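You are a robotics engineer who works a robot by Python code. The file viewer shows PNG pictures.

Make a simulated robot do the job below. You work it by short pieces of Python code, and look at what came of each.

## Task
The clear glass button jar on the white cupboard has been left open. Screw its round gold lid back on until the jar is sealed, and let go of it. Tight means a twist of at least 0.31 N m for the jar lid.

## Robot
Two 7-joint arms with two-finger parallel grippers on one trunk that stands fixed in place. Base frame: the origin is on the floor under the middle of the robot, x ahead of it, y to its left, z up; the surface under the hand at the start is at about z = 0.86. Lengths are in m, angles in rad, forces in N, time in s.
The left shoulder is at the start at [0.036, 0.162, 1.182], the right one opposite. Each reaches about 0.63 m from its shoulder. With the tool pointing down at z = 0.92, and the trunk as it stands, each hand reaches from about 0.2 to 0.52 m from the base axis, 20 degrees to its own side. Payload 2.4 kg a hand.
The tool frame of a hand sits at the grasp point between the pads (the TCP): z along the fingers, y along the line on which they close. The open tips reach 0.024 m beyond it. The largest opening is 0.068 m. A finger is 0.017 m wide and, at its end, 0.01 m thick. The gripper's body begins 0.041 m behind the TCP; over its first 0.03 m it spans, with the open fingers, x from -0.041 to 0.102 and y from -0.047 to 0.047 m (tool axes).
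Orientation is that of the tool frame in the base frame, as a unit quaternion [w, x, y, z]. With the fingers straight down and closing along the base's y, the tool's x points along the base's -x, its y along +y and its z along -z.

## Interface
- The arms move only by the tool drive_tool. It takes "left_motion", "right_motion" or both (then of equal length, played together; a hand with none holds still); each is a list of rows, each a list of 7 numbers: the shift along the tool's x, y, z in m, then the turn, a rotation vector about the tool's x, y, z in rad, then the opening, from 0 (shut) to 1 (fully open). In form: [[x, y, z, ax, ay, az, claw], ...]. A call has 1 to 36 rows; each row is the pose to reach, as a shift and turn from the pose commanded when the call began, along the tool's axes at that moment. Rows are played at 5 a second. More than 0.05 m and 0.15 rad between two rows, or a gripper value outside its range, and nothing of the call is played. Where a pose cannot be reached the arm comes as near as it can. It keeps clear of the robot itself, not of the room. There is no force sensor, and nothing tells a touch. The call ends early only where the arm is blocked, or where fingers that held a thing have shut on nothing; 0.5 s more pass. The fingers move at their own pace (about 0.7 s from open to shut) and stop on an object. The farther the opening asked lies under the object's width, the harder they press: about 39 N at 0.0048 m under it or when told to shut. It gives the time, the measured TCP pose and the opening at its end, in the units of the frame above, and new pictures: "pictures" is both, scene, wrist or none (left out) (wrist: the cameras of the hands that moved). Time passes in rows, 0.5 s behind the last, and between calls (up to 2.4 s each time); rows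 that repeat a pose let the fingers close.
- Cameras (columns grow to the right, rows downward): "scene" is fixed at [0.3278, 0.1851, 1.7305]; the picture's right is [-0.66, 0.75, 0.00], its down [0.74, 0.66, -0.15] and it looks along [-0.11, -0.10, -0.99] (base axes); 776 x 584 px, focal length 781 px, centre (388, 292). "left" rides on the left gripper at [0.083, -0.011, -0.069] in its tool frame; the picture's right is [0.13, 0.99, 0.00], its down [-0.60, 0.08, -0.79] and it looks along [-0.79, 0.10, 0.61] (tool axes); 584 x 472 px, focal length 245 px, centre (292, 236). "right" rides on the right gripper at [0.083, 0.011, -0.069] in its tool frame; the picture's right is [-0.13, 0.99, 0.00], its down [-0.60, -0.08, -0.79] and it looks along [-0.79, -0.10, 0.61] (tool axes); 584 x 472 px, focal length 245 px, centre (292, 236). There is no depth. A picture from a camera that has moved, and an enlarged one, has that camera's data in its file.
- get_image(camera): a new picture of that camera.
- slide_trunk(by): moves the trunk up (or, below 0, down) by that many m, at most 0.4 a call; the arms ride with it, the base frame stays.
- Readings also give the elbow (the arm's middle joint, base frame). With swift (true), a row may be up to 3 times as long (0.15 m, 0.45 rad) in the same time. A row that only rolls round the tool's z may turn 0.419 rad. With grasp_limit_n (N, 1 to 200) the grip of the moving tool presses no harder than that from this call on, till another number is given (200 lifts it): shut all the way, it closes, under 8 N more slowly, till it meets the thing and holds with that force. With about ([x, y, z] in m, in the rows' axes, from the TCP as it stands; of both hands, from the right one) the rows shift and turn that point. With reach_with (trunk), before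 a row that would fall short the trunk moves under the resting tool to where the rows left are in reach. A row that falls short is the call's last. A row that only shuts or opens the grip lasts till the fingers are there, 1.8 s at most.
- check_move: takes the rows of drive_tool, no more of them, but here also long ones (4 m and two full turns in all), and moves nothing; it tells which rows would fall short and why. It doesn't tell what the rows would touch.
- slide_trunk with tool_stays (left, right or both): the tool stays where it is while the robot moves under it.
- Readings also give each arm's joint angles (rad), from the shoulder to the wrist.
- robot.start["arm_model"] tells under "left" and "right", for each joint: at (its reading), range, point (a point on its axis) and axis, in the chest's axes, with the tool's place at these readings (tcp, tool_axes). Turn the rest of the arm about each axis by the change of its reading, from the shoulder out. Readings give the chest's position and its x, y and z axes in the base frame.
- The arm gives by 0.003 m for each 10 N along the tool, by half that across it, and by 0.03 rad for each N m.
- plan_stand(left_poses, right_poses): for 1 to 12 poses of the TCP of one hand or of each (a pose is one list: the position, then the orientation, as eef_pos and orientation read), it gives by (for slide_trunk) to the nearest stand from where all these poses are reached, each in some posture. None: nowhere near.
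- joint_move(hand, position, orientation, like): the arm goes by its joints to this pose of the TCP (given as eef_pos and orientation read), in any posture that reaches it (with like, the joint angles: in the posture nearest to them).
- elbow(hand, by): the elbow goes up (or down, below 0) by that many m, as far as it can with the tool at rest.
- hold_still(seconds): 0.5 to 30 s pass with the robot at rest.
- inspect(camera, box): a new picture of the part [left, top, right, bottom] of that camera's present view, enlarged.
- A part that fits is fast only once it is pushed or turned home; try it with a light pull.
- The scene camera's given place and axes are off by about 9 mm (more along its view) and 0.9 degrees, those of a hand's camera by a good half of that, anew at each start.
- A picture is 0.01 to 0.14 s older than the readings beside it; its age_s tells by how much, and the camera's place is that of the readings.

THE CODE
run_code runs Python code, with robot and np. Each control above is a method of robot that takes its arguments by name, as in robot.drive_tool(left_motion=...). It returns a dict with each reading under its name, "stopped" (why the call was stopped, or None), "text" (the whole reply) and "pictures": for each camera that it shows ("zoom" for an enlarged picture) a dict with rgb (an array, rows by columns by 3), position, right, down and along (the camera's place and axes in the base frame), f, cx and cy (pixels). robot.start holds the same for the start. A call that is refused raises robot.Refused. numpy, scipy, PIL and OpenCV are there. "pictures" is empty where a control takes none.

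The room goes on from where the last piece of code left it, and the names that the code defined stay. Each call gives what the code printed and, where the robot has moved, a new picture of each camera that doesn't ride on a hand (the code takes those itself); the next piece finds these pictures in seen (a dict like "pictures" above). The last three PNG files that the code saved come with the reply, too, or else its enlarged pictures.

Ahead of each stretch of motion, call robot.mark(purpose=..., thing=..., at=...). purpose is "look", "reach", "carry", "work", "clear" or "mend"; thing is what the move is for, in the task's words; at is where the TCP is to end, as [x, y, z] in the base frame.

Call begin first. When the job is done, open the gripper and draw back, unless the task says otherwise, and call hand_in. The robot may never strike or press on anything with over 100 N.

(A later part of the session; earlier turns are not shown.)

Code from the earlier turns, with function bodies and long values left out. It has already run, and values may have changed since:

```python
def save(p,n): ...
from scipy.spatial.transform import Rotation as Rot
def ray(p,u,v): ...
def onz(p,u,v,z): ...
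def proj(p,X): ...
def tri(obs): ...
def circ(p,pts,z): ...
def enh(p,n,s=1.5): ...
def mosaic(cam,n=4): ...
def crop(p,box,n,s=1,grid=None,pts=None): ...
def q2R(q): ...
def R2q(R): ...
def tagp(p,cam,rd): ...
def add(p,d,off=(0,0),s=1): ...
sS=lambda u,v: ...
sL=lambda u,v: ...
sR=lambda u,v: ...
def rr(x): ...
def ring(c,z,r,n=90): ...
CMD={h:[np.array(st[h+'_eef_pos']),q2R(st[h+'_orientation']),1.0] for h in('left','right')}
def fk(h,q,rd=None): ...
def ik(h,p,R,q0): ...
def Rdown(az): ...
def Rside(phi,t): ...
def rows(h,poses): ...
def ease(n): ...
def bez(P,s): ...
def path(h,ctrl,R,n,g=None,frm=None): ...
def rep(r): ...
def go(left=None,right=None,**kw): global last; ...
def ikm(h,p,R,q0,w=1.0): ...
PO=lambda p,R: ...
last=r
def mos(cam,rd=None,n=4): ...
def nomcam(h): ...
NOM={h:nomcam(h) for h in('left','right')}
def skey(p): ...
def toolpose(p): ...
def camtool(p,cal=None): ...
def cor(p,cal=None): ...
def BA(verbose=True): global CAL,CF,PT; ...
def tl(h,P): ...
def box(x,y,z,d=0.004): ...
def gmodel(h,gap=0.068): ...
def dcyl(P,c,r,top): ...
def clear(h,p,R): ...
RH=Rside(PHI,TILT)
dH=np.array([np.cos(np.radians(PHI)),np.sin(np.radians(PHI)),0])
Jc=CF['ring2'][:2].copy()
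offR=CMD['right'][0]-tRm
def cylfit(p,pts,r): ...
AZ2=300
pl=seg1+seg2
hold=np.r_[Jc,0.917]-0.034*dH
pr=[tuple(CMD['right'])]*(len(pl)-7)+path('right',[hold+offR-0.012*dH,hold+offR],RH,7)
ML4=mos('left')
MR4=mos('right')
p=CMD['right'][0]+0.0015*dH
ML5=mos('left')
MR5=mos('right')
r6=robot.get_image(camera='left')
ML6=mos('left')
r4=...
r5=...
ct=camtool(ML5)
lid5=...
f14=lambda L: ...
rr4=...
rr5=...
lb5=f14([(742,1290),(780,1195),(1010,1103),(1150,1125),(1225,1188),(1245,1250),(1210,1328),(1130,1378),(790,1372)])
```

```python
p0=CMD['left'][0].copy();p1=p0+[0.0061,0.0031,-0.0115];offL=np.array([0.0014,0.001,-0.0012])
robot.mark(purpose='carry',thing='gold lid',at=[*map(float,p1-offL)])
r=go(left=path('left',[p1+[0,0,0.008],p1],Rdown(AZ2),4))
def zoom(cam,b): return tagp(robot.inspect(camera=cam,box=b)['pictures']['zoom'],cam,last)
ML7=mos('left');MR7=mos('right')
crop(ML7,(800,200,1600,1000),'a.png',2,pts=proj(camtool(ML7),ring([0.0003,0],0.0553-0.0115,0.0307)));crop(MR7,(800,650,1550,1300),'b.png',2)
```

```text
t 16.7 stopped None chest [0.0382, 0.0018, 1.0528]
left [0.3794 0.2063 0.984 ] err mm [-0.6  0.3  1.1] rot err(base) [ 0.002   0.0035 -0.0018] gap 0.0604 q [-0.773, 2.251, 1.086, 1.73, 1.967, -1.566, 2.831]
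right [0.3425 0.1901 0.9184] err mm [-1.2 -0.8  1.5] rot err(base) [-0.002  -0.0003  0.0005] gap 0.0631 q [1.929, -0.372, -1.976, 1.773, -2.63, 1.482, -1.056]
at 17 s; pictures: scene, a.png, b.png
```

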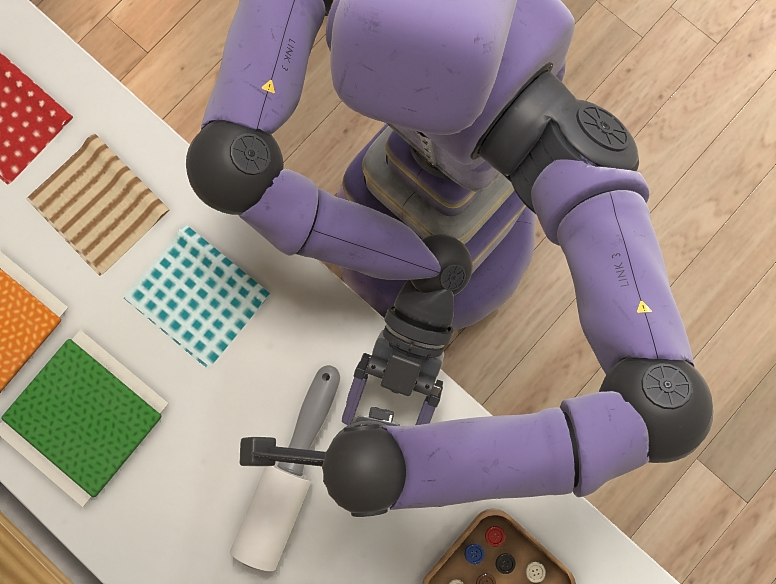

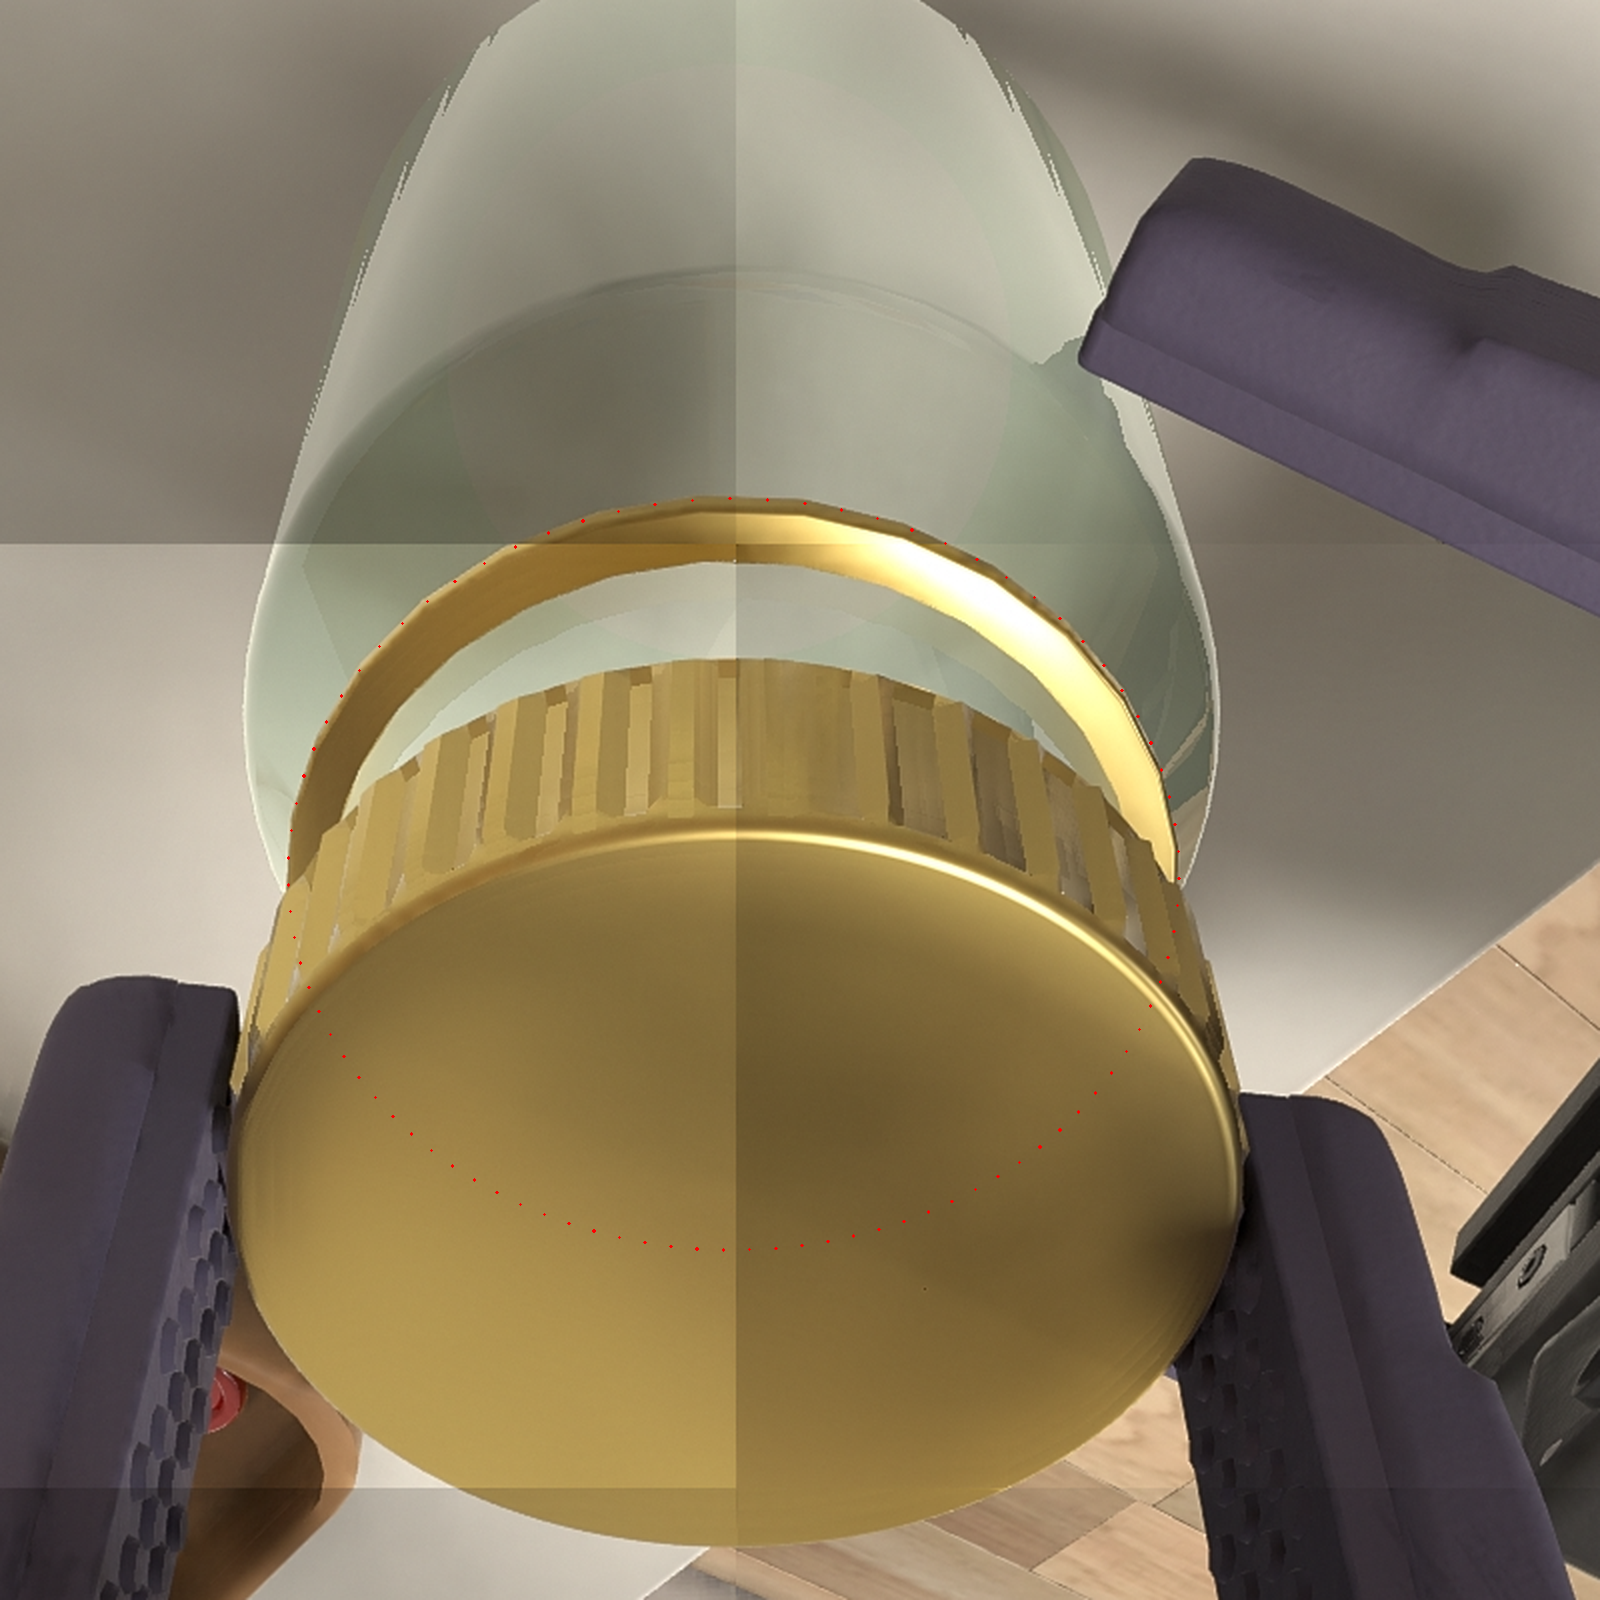

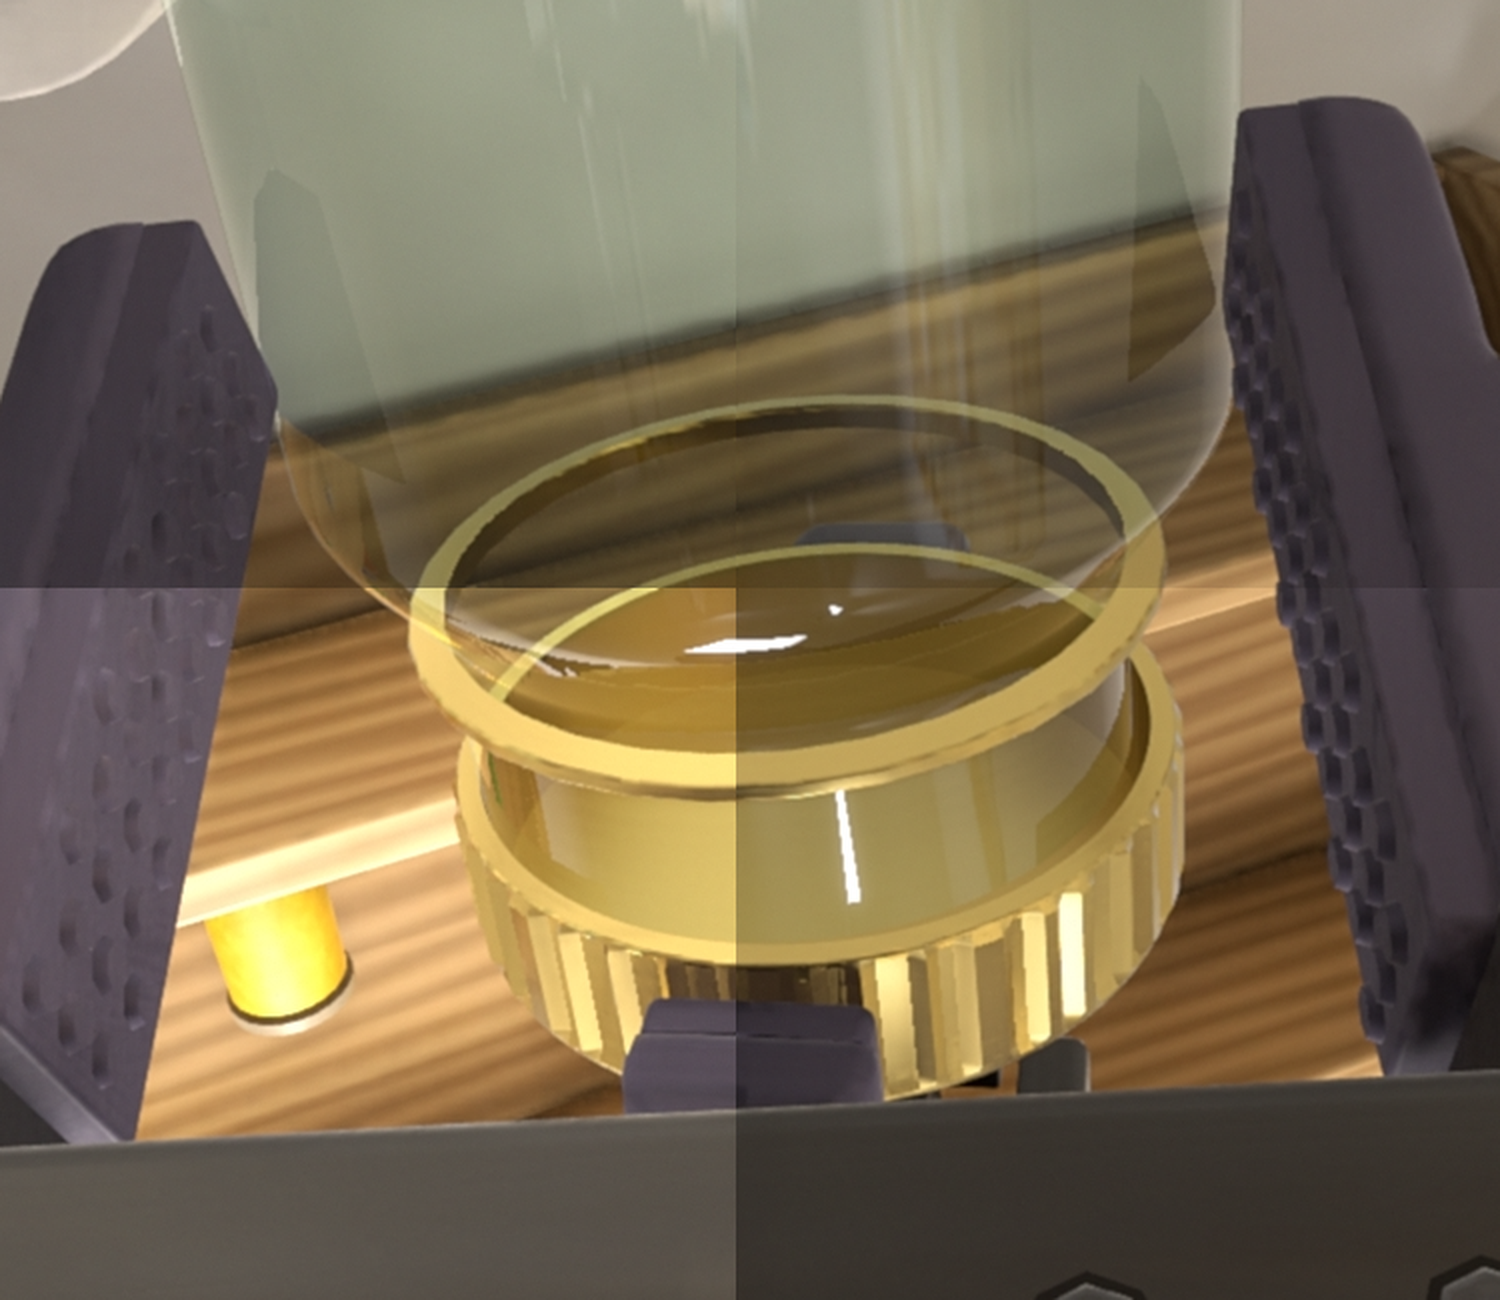

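```python
p0=CMD['left'][0].copy();p1=p0+[0.00015,-0.0004,-0.013]
rw=rows('left',[(p1,Rdown(AZ2),0.0)])[0]
print(robot.check_move(left_motion=[rw[:3]+[0,0,0.3*k,0.0] for k in range(20)])['text'])
robot.mark(purpose='carry',thing='gold lid',at=[*map(float,p1-offL)])
r=go(left=path('left',[p1+[0,0,0.009],p1],Rdown(AZ2),5))
ML8=mos('left');MR8=mos('right')
crop(ML8,(800,200,1600,1000),'a.png',1.5,pts=proj(camtool(ML8),ring([0.0003,0],0.0553-0.0245,0.0307)));crop(MR8,(800,650,1550,1300),'b.png',2)
print(toolpose(ML7)[0],toolpose(ML8)[0])
```

```text
every row is in reach
t 17.8 stopped None chest [0.0376, 0.0018, 1.0533]
left [0.3778 0.2049 0.9761] err mm [-2.3 -0.7  6.2] rot err(base) [ 0.0027  0.0007 -0.0018] gap 0.0604 q [-0.787, 2.25, 1.073, 1.744, 1.953, -1.539, 2.838]
right [0.3422 0.1901 0.9183] err mm [-1.5 -0.8  1.4] rot err(base) [-0.0024  0.0013  0.0007] gap 0.0631 q [1.925, -0.372, -1.977, 1.77, -2.632, 1.48, -1.056]
[0.3782146  0.20652609 0.98414208] [0.3777455  0.20519791 0.97575488]
at 18 s; pictures: scene, a.png, b.png
```

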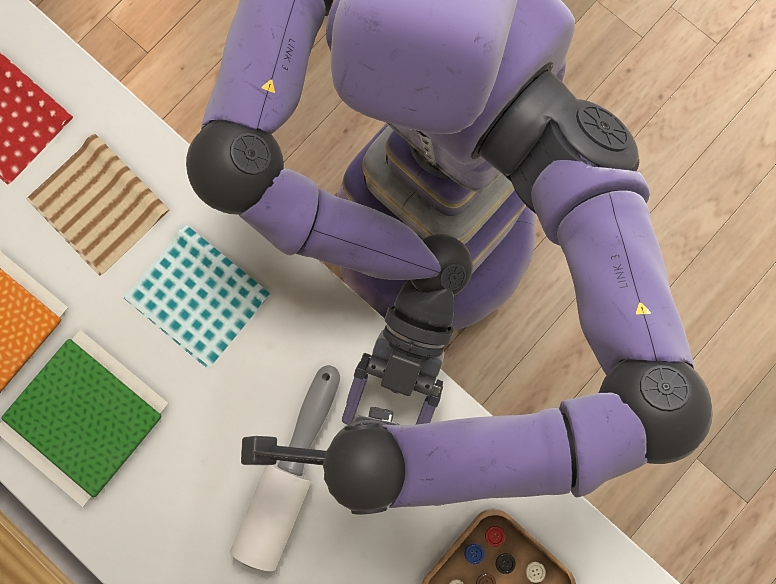

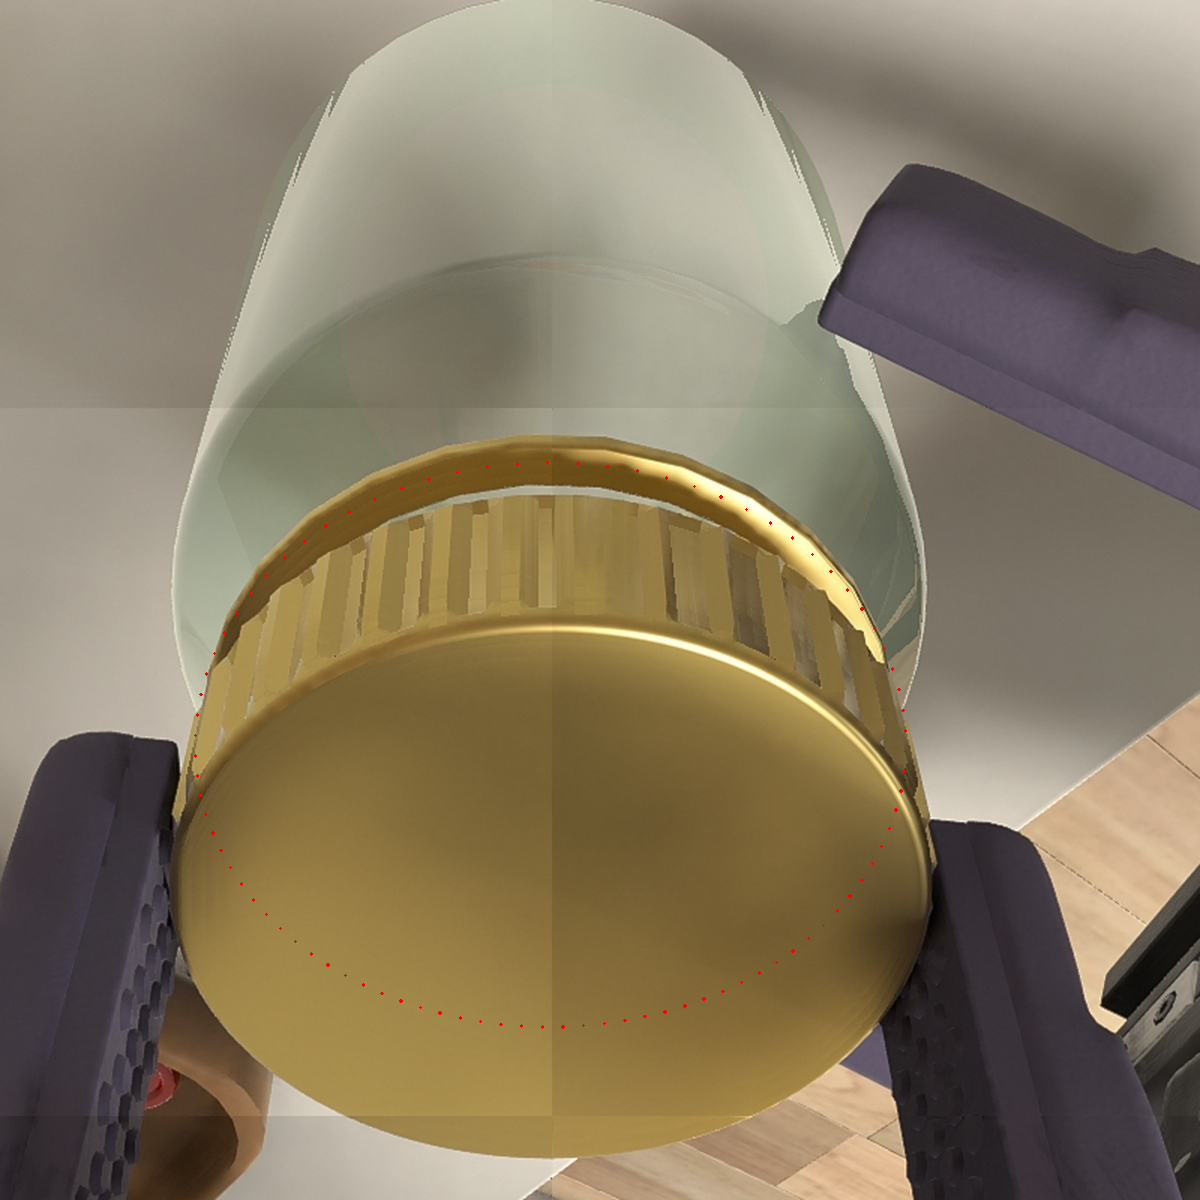

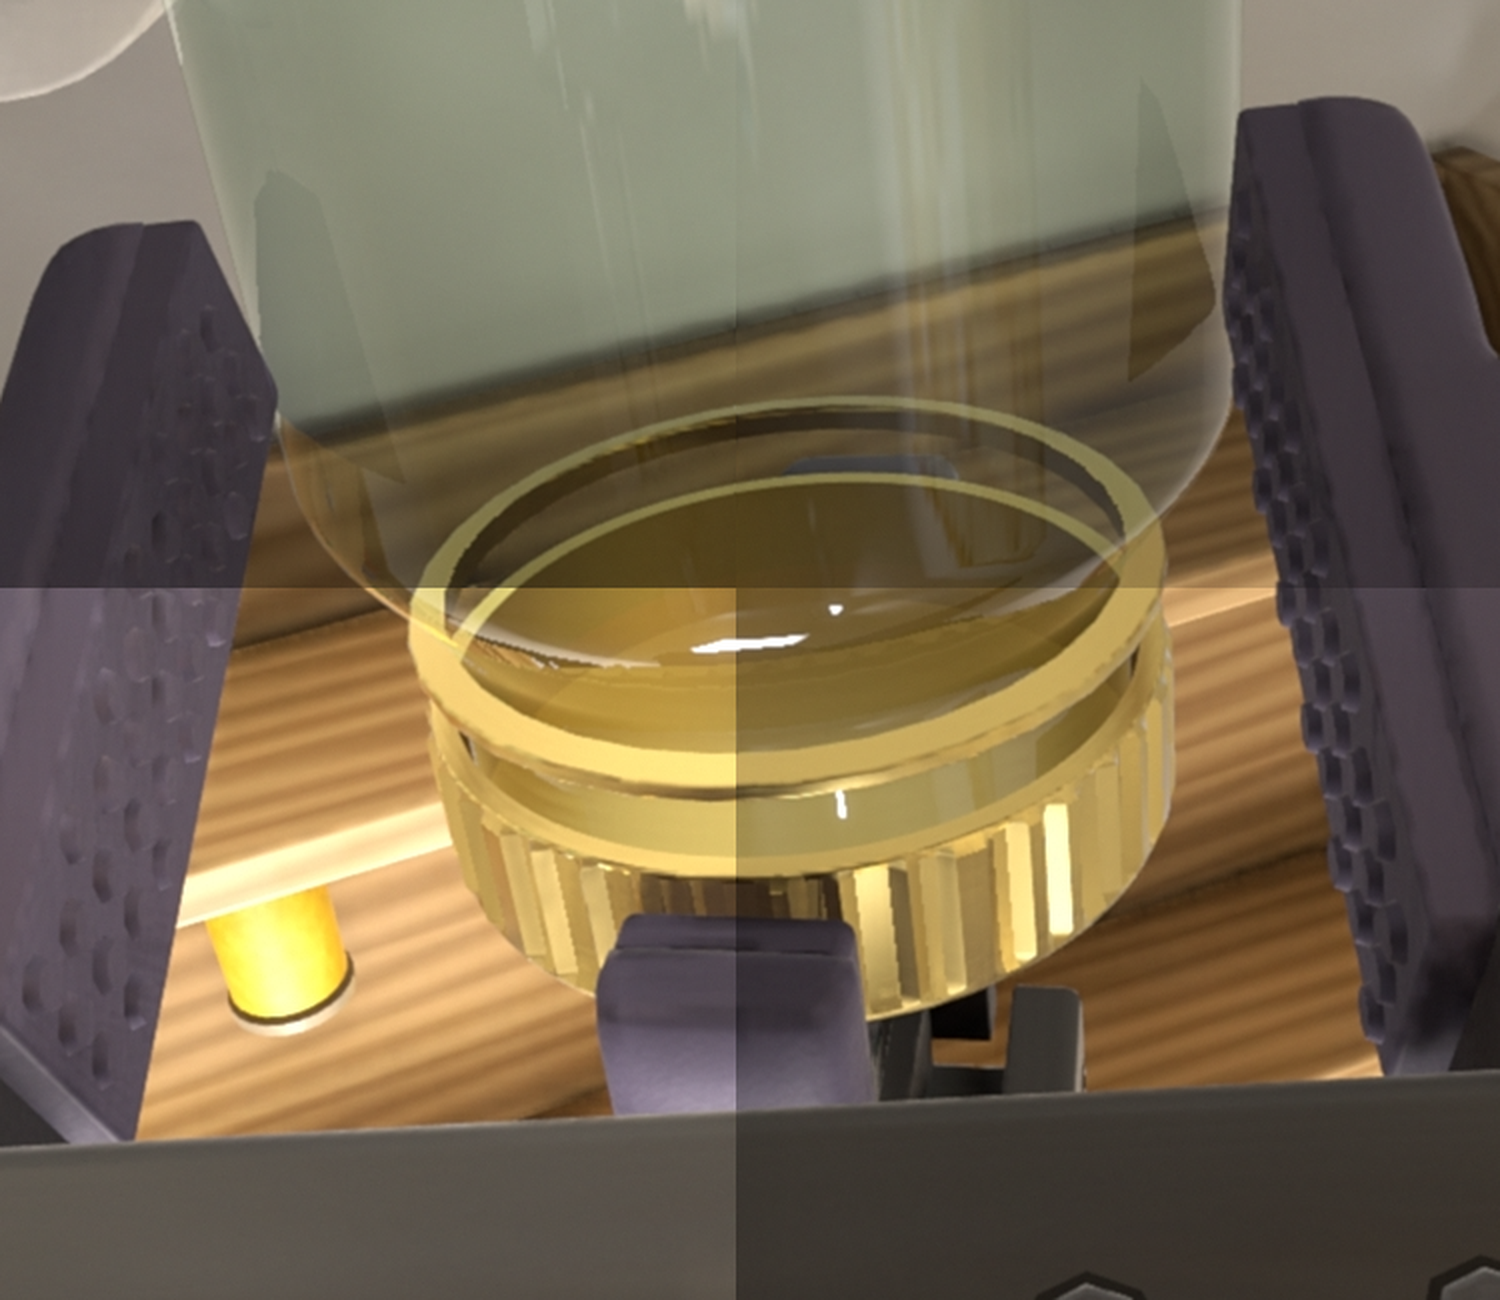

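```python
TURN=0.0
def twist(angs,dz=0.0,g=0.0,**kw):
    global last,TURN
    A=angs[-1];rw=[[0,0,float(dz*a/A),0,0,float(a),g] for a in angs]
    r=robot.drive_tool(left_motion=rw,**kw);last=r
    p,R,_=CMD['left'];CMD['left']=[p+R@np.array([0,0,dz]),R@Rot.from_rotvec([0,0,A]).as_matrix(),g];TURN+=A
    rep(r);print('turn',np.degrees(TURN))
    if r['stopped']: print(r['text'])
    return r
robot.mark(purpose='work',thing='gold lid',at=[0.378,0.205,0.974])
r=twist(np.cumsum([0.08,0.16,0.24]+[0.3]*9+[0.22,0.1]),dz=0.001)
ML9=mos('left');MR9=mos('right')
crop(ML9,(800,200,1600,1000),'a.png',1.5);crop(MR9,(800,650,1550,1300),'b.png',2)
print(toolpose(ML9)[0])
```

```text
t 21.0 stopped None chest [0.0375, 0.0015, 1.0538]
left [0.3794 0.2051 0.9738] err mm [-0.7 -0.5  4.9] rot err(base) [-0.0072  0.0008  0.009 ] gap 0.0604 q [-0.833, 2.236, 1.126, 1.744, 1.93, -1.553, -0.644]
right [0.342  0.1903 0.9171] err mm [-1.7 -0.6  0.2] rot err(base) [-0.0032  0.0028  0.0053] gap 0.0628 q [1.925, -0.372, -1.979, 1.772, -2.634, 1.475, -1.056]
turn 200.53522829578813
[0.37915347 0.20448839 0.97404953]
at 21 s; pictures: scene, a.png, b.png
```

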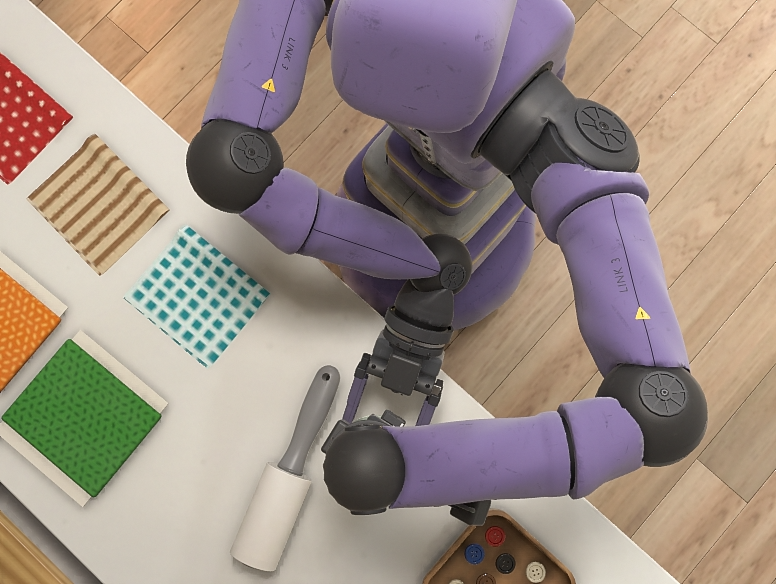

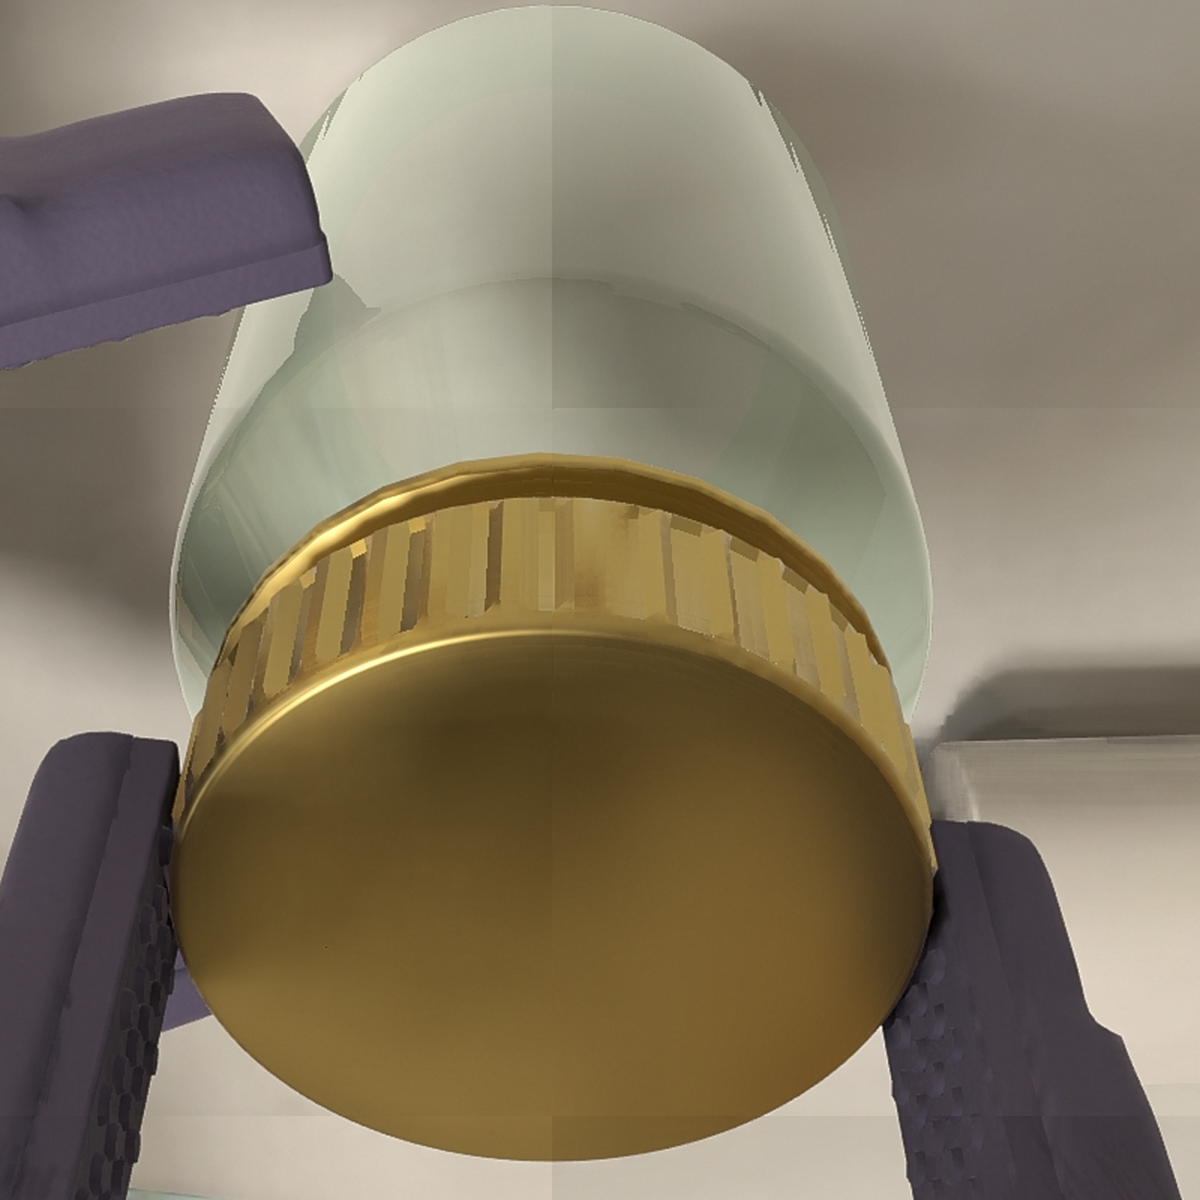

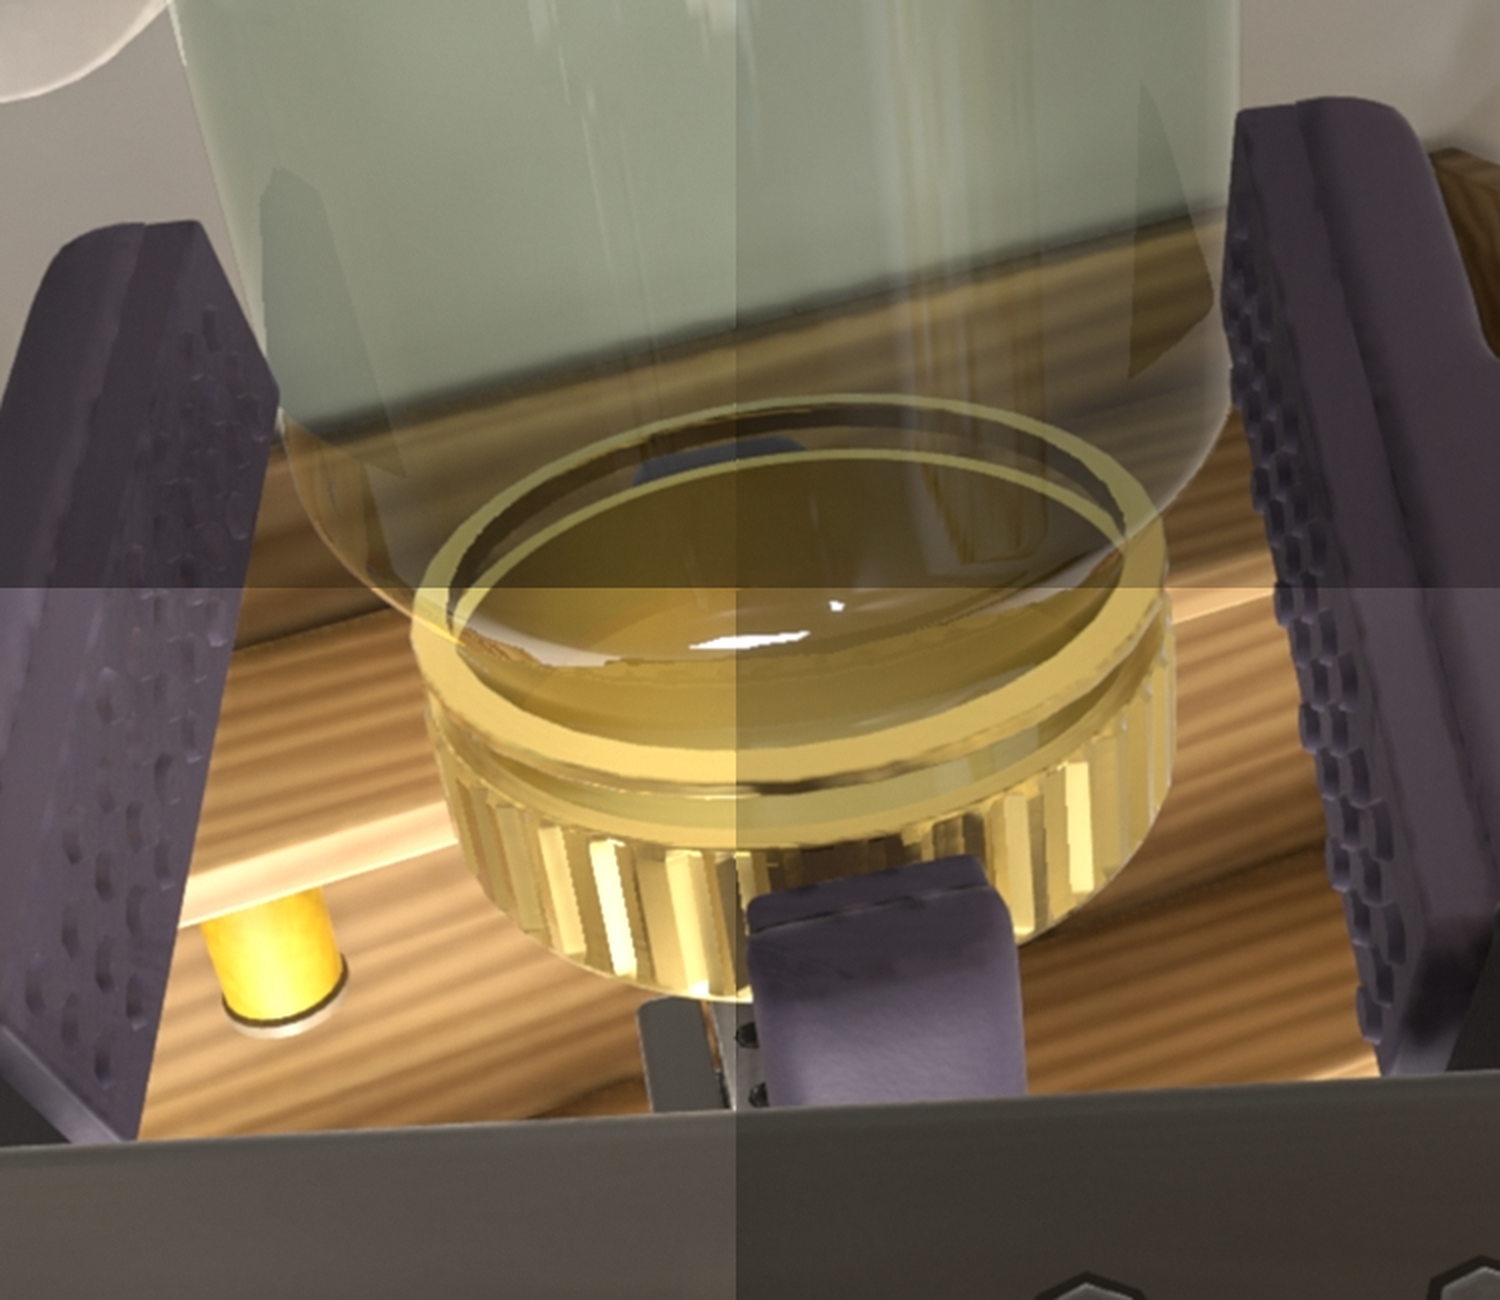

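```python
def lag(r): return Rot.from_matrix(q2R(r['left_orientation'])@CMD['left'][1].T).as_rotvec()[2]
robot.mark(purpose='work',thing='gold lid',at=[0.379,0.205,0.9725])
r=twist(np.cumsum([0.1,0.2,0.3,0.3,0.28,0.2,0.1]),dz=0.0005)
if not r['stopped'] and lag(r)<0.016:
    r=twist(np.cumsum([0.1,0.18,0.2,0.17,0.09]),dz=0.0)
ML10=mos('left');MR10=mos('right')
crop(ML10,(800,200,1600,1000),'a.png',1.5);crop(MR10,(800,650,1550,1300),'b.png',2)
print(toolpose(ML10)[0])
```

```text
t 23.1 stopped None chest [0.0387, 0.0017, 1.0532]
left [0.3795 0.2054 0.9724] err mm [-0.6 -0.2  4. ] rot err(base) [-0.001  -0.0082  0.0069] gap 0.0594 q [-0.878, 2.218, 1.183, 1.749, 1.894, -1.576, -2.115]
right [0.3393 0.1881 0.9182] err mm [-4.4 -2.8  1.3] rot err(base) [-0.0005  0.0034  0.0047] gap 0.0552 q [1.927, -0.372, -1.977, 1.784, -2.634, 1.489, -1.051]
turn 285.33298197515
t 25.1 stopped stopped in row 5 (right hand): the held thing left the tool; the commanded pose is now the measured one chest [0.0396, 0.0016, 1.0527]
left [0.3824 0.2103 0.9739] err mm [2.3 4.7 5.5] rot err(base) [ 0.0253 -0.0227  0.0425] gap 0.0593 q [-0.846, 2.224, 1.154, 1.756, 1.881, -1.573, -2.82]
right [0.3383 0.1862 0.9153] err mm [-5.4 -4.7 -1.6] rot err(base) [-0.011   0.0081 -0.0067] gap 0.011 q [1.93, -0.368, -1.974, 1.799, -2.618, 1.504, -1.049]
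turn 327.7318588148309
time: 25.1
left_eef_pos: [0.3824, 0.2103, 0.9739]
left_orientation: [-0.015, 0.976, -0.219, 0.008]
left_finger_gap: 0.0593
left_joint angles: [-0.846, 2.224, 1.154, 1.756, 1.881, -1.573, -2.82]
left_elbow: [0.1963, 0.3383, 1.132]
right_eef_pos: [0.3383, 0.1862, 0.9153]
right_orientation: [0.545, -0.158, 0.817, 0.101]
right_finger_gap: 0.011
right_joint angles: [1.93, -0.368, -1.974, 1.799, -2.618, 1.504, -1.049]
right_elbow: [0.2675, -0.0527, 1.0853]
left joints allow a turn about the tool's z of: [0.175, -6.109]
trunk travel left (down, up): [-0.266, 0.584]
chest position: [0.0396, 0.0016, 1.0527]
chest axes: [[0.99, -0.0003, -0.1411], [0.0, 1.0, -0.0026], [0.1411, 0.0026, 0.99]]
stopped in row 5 (right hand): the held thing left the tool; the commanded pose is now the measured one
[0.38238156 0.21024626 0.97397428]
at 26 s; pictures: scene, a.png, b.png
```

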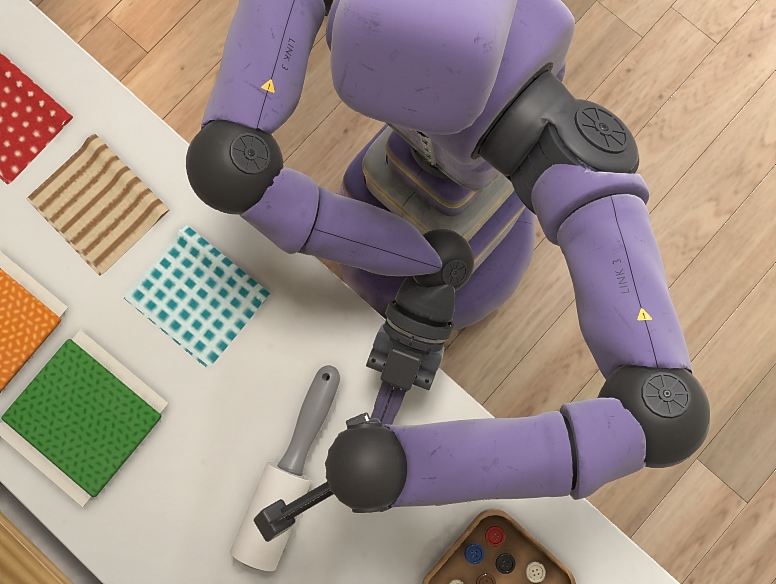

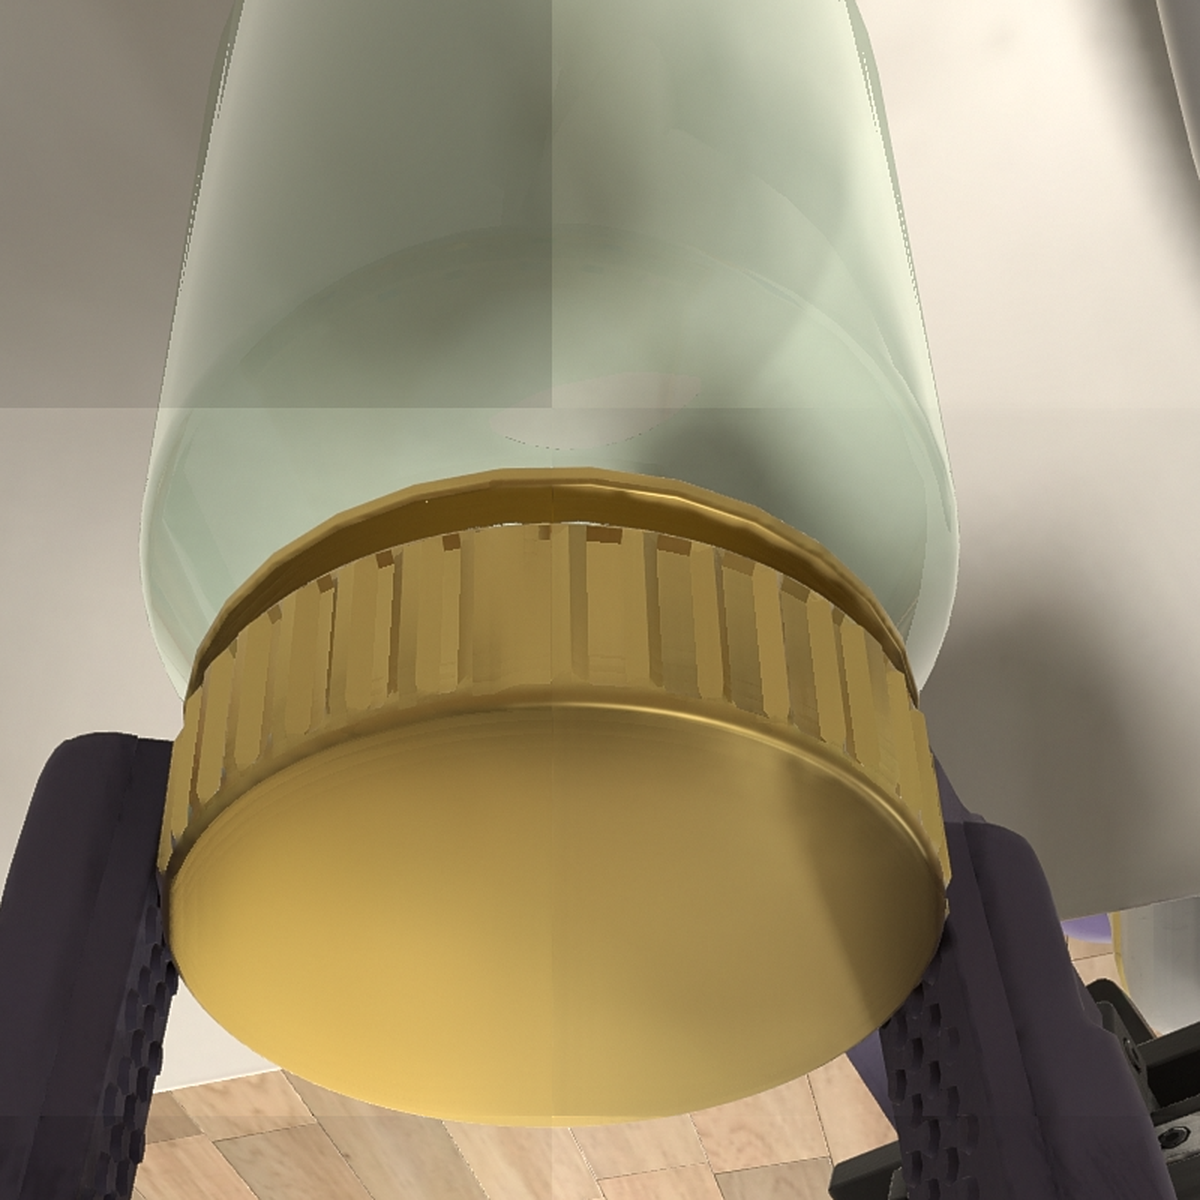

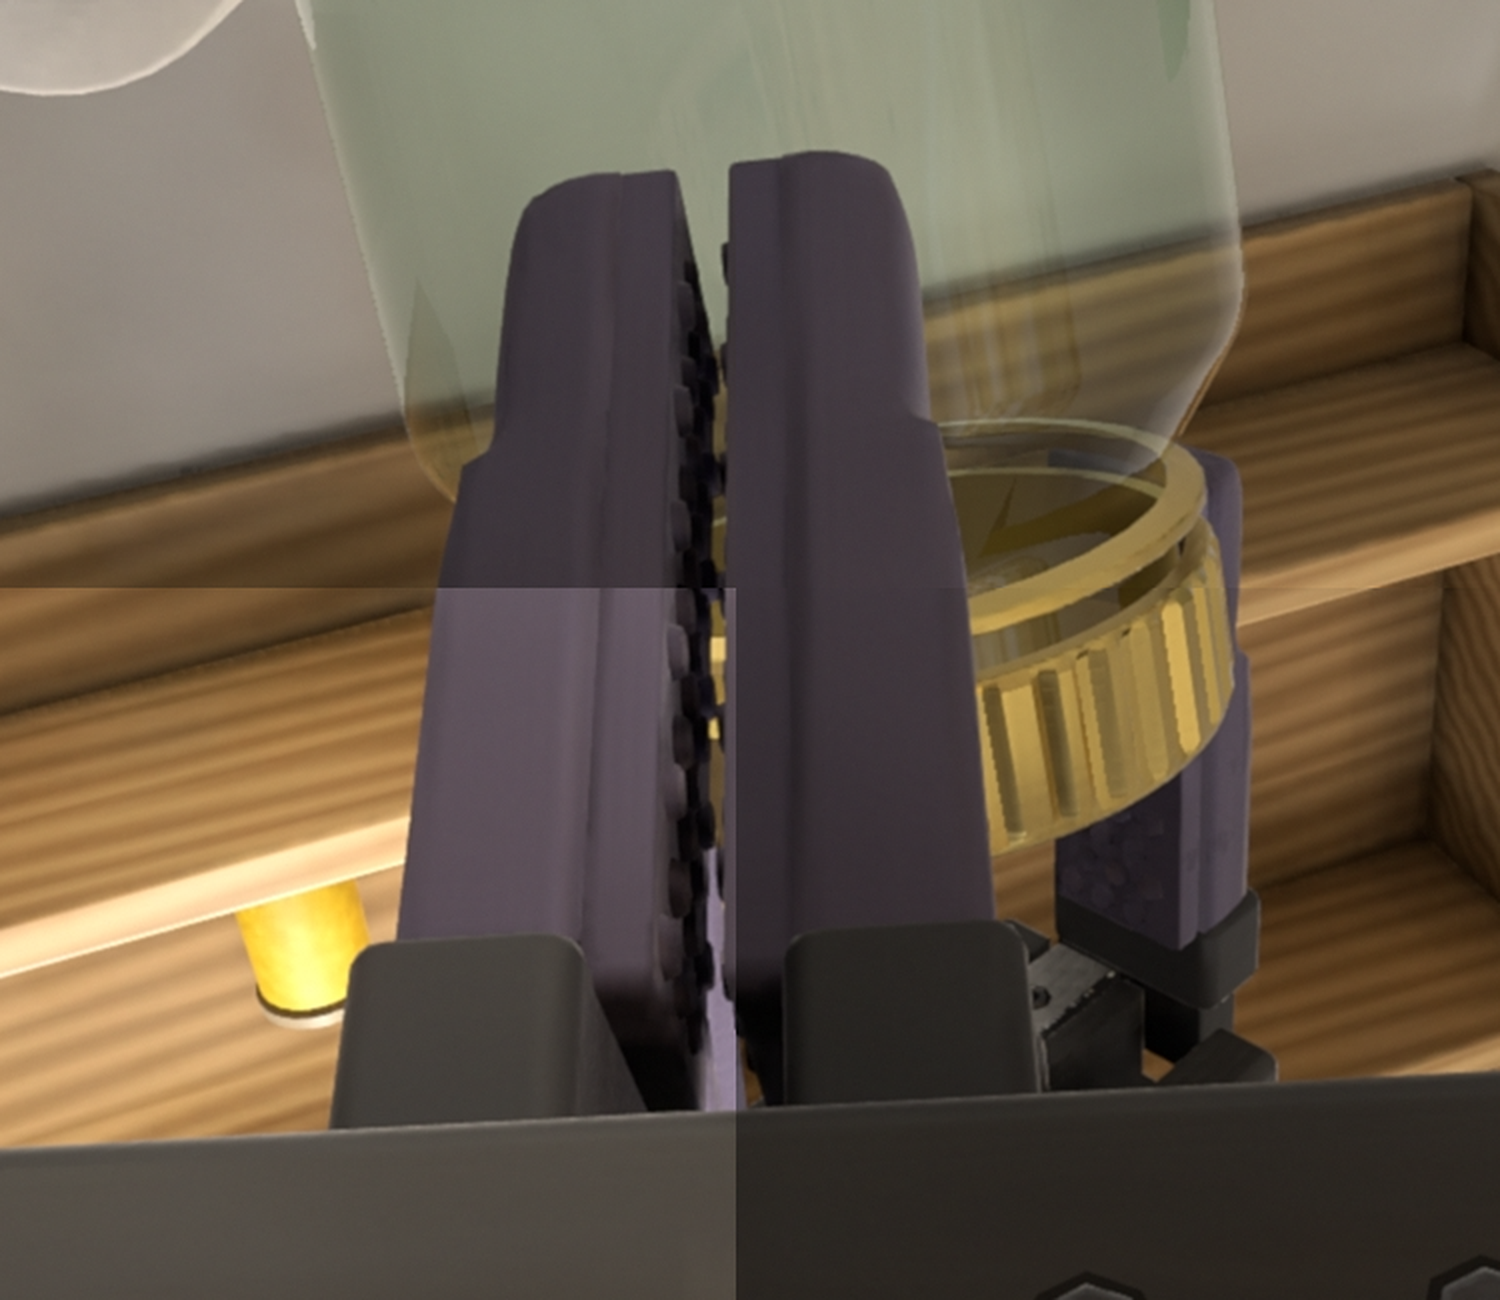

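```python
crop(ML10,(500,0,2100,1250),'a.png',1.2);crop(MR10,(500,200,1800,1400),'b.png',1.4)
sc10=zoom('scene',[280,350,480,540]);save(sc10,'c.png')
g_=robot.get_image(camera='left');print({k:v for k,v in g_.items() if k!='pictures'})
for p in (ML10,MR10):
    c,M=NOM[p['cam']];R2=np.c_[p['right'],p['down'],p['along']]@M.T;print(p['cam'],p['position']-R2@c,Rot.from_matrix(R2@CMD[p['cam']][1].T).as_rotvec())
```

```text
{'stopped': None, 'text': 'taken', 'taken': ''}
left [0.38247554 0.2105382  0.97406607] [ 0.03166693 -0.02474495  0.03945762]
right [0.33858778 0.18474493 0.91586898] [-0.01003616  0.00433312 -0.00919872]
at 26 s; pictures: a.png, b.png, c.png
```

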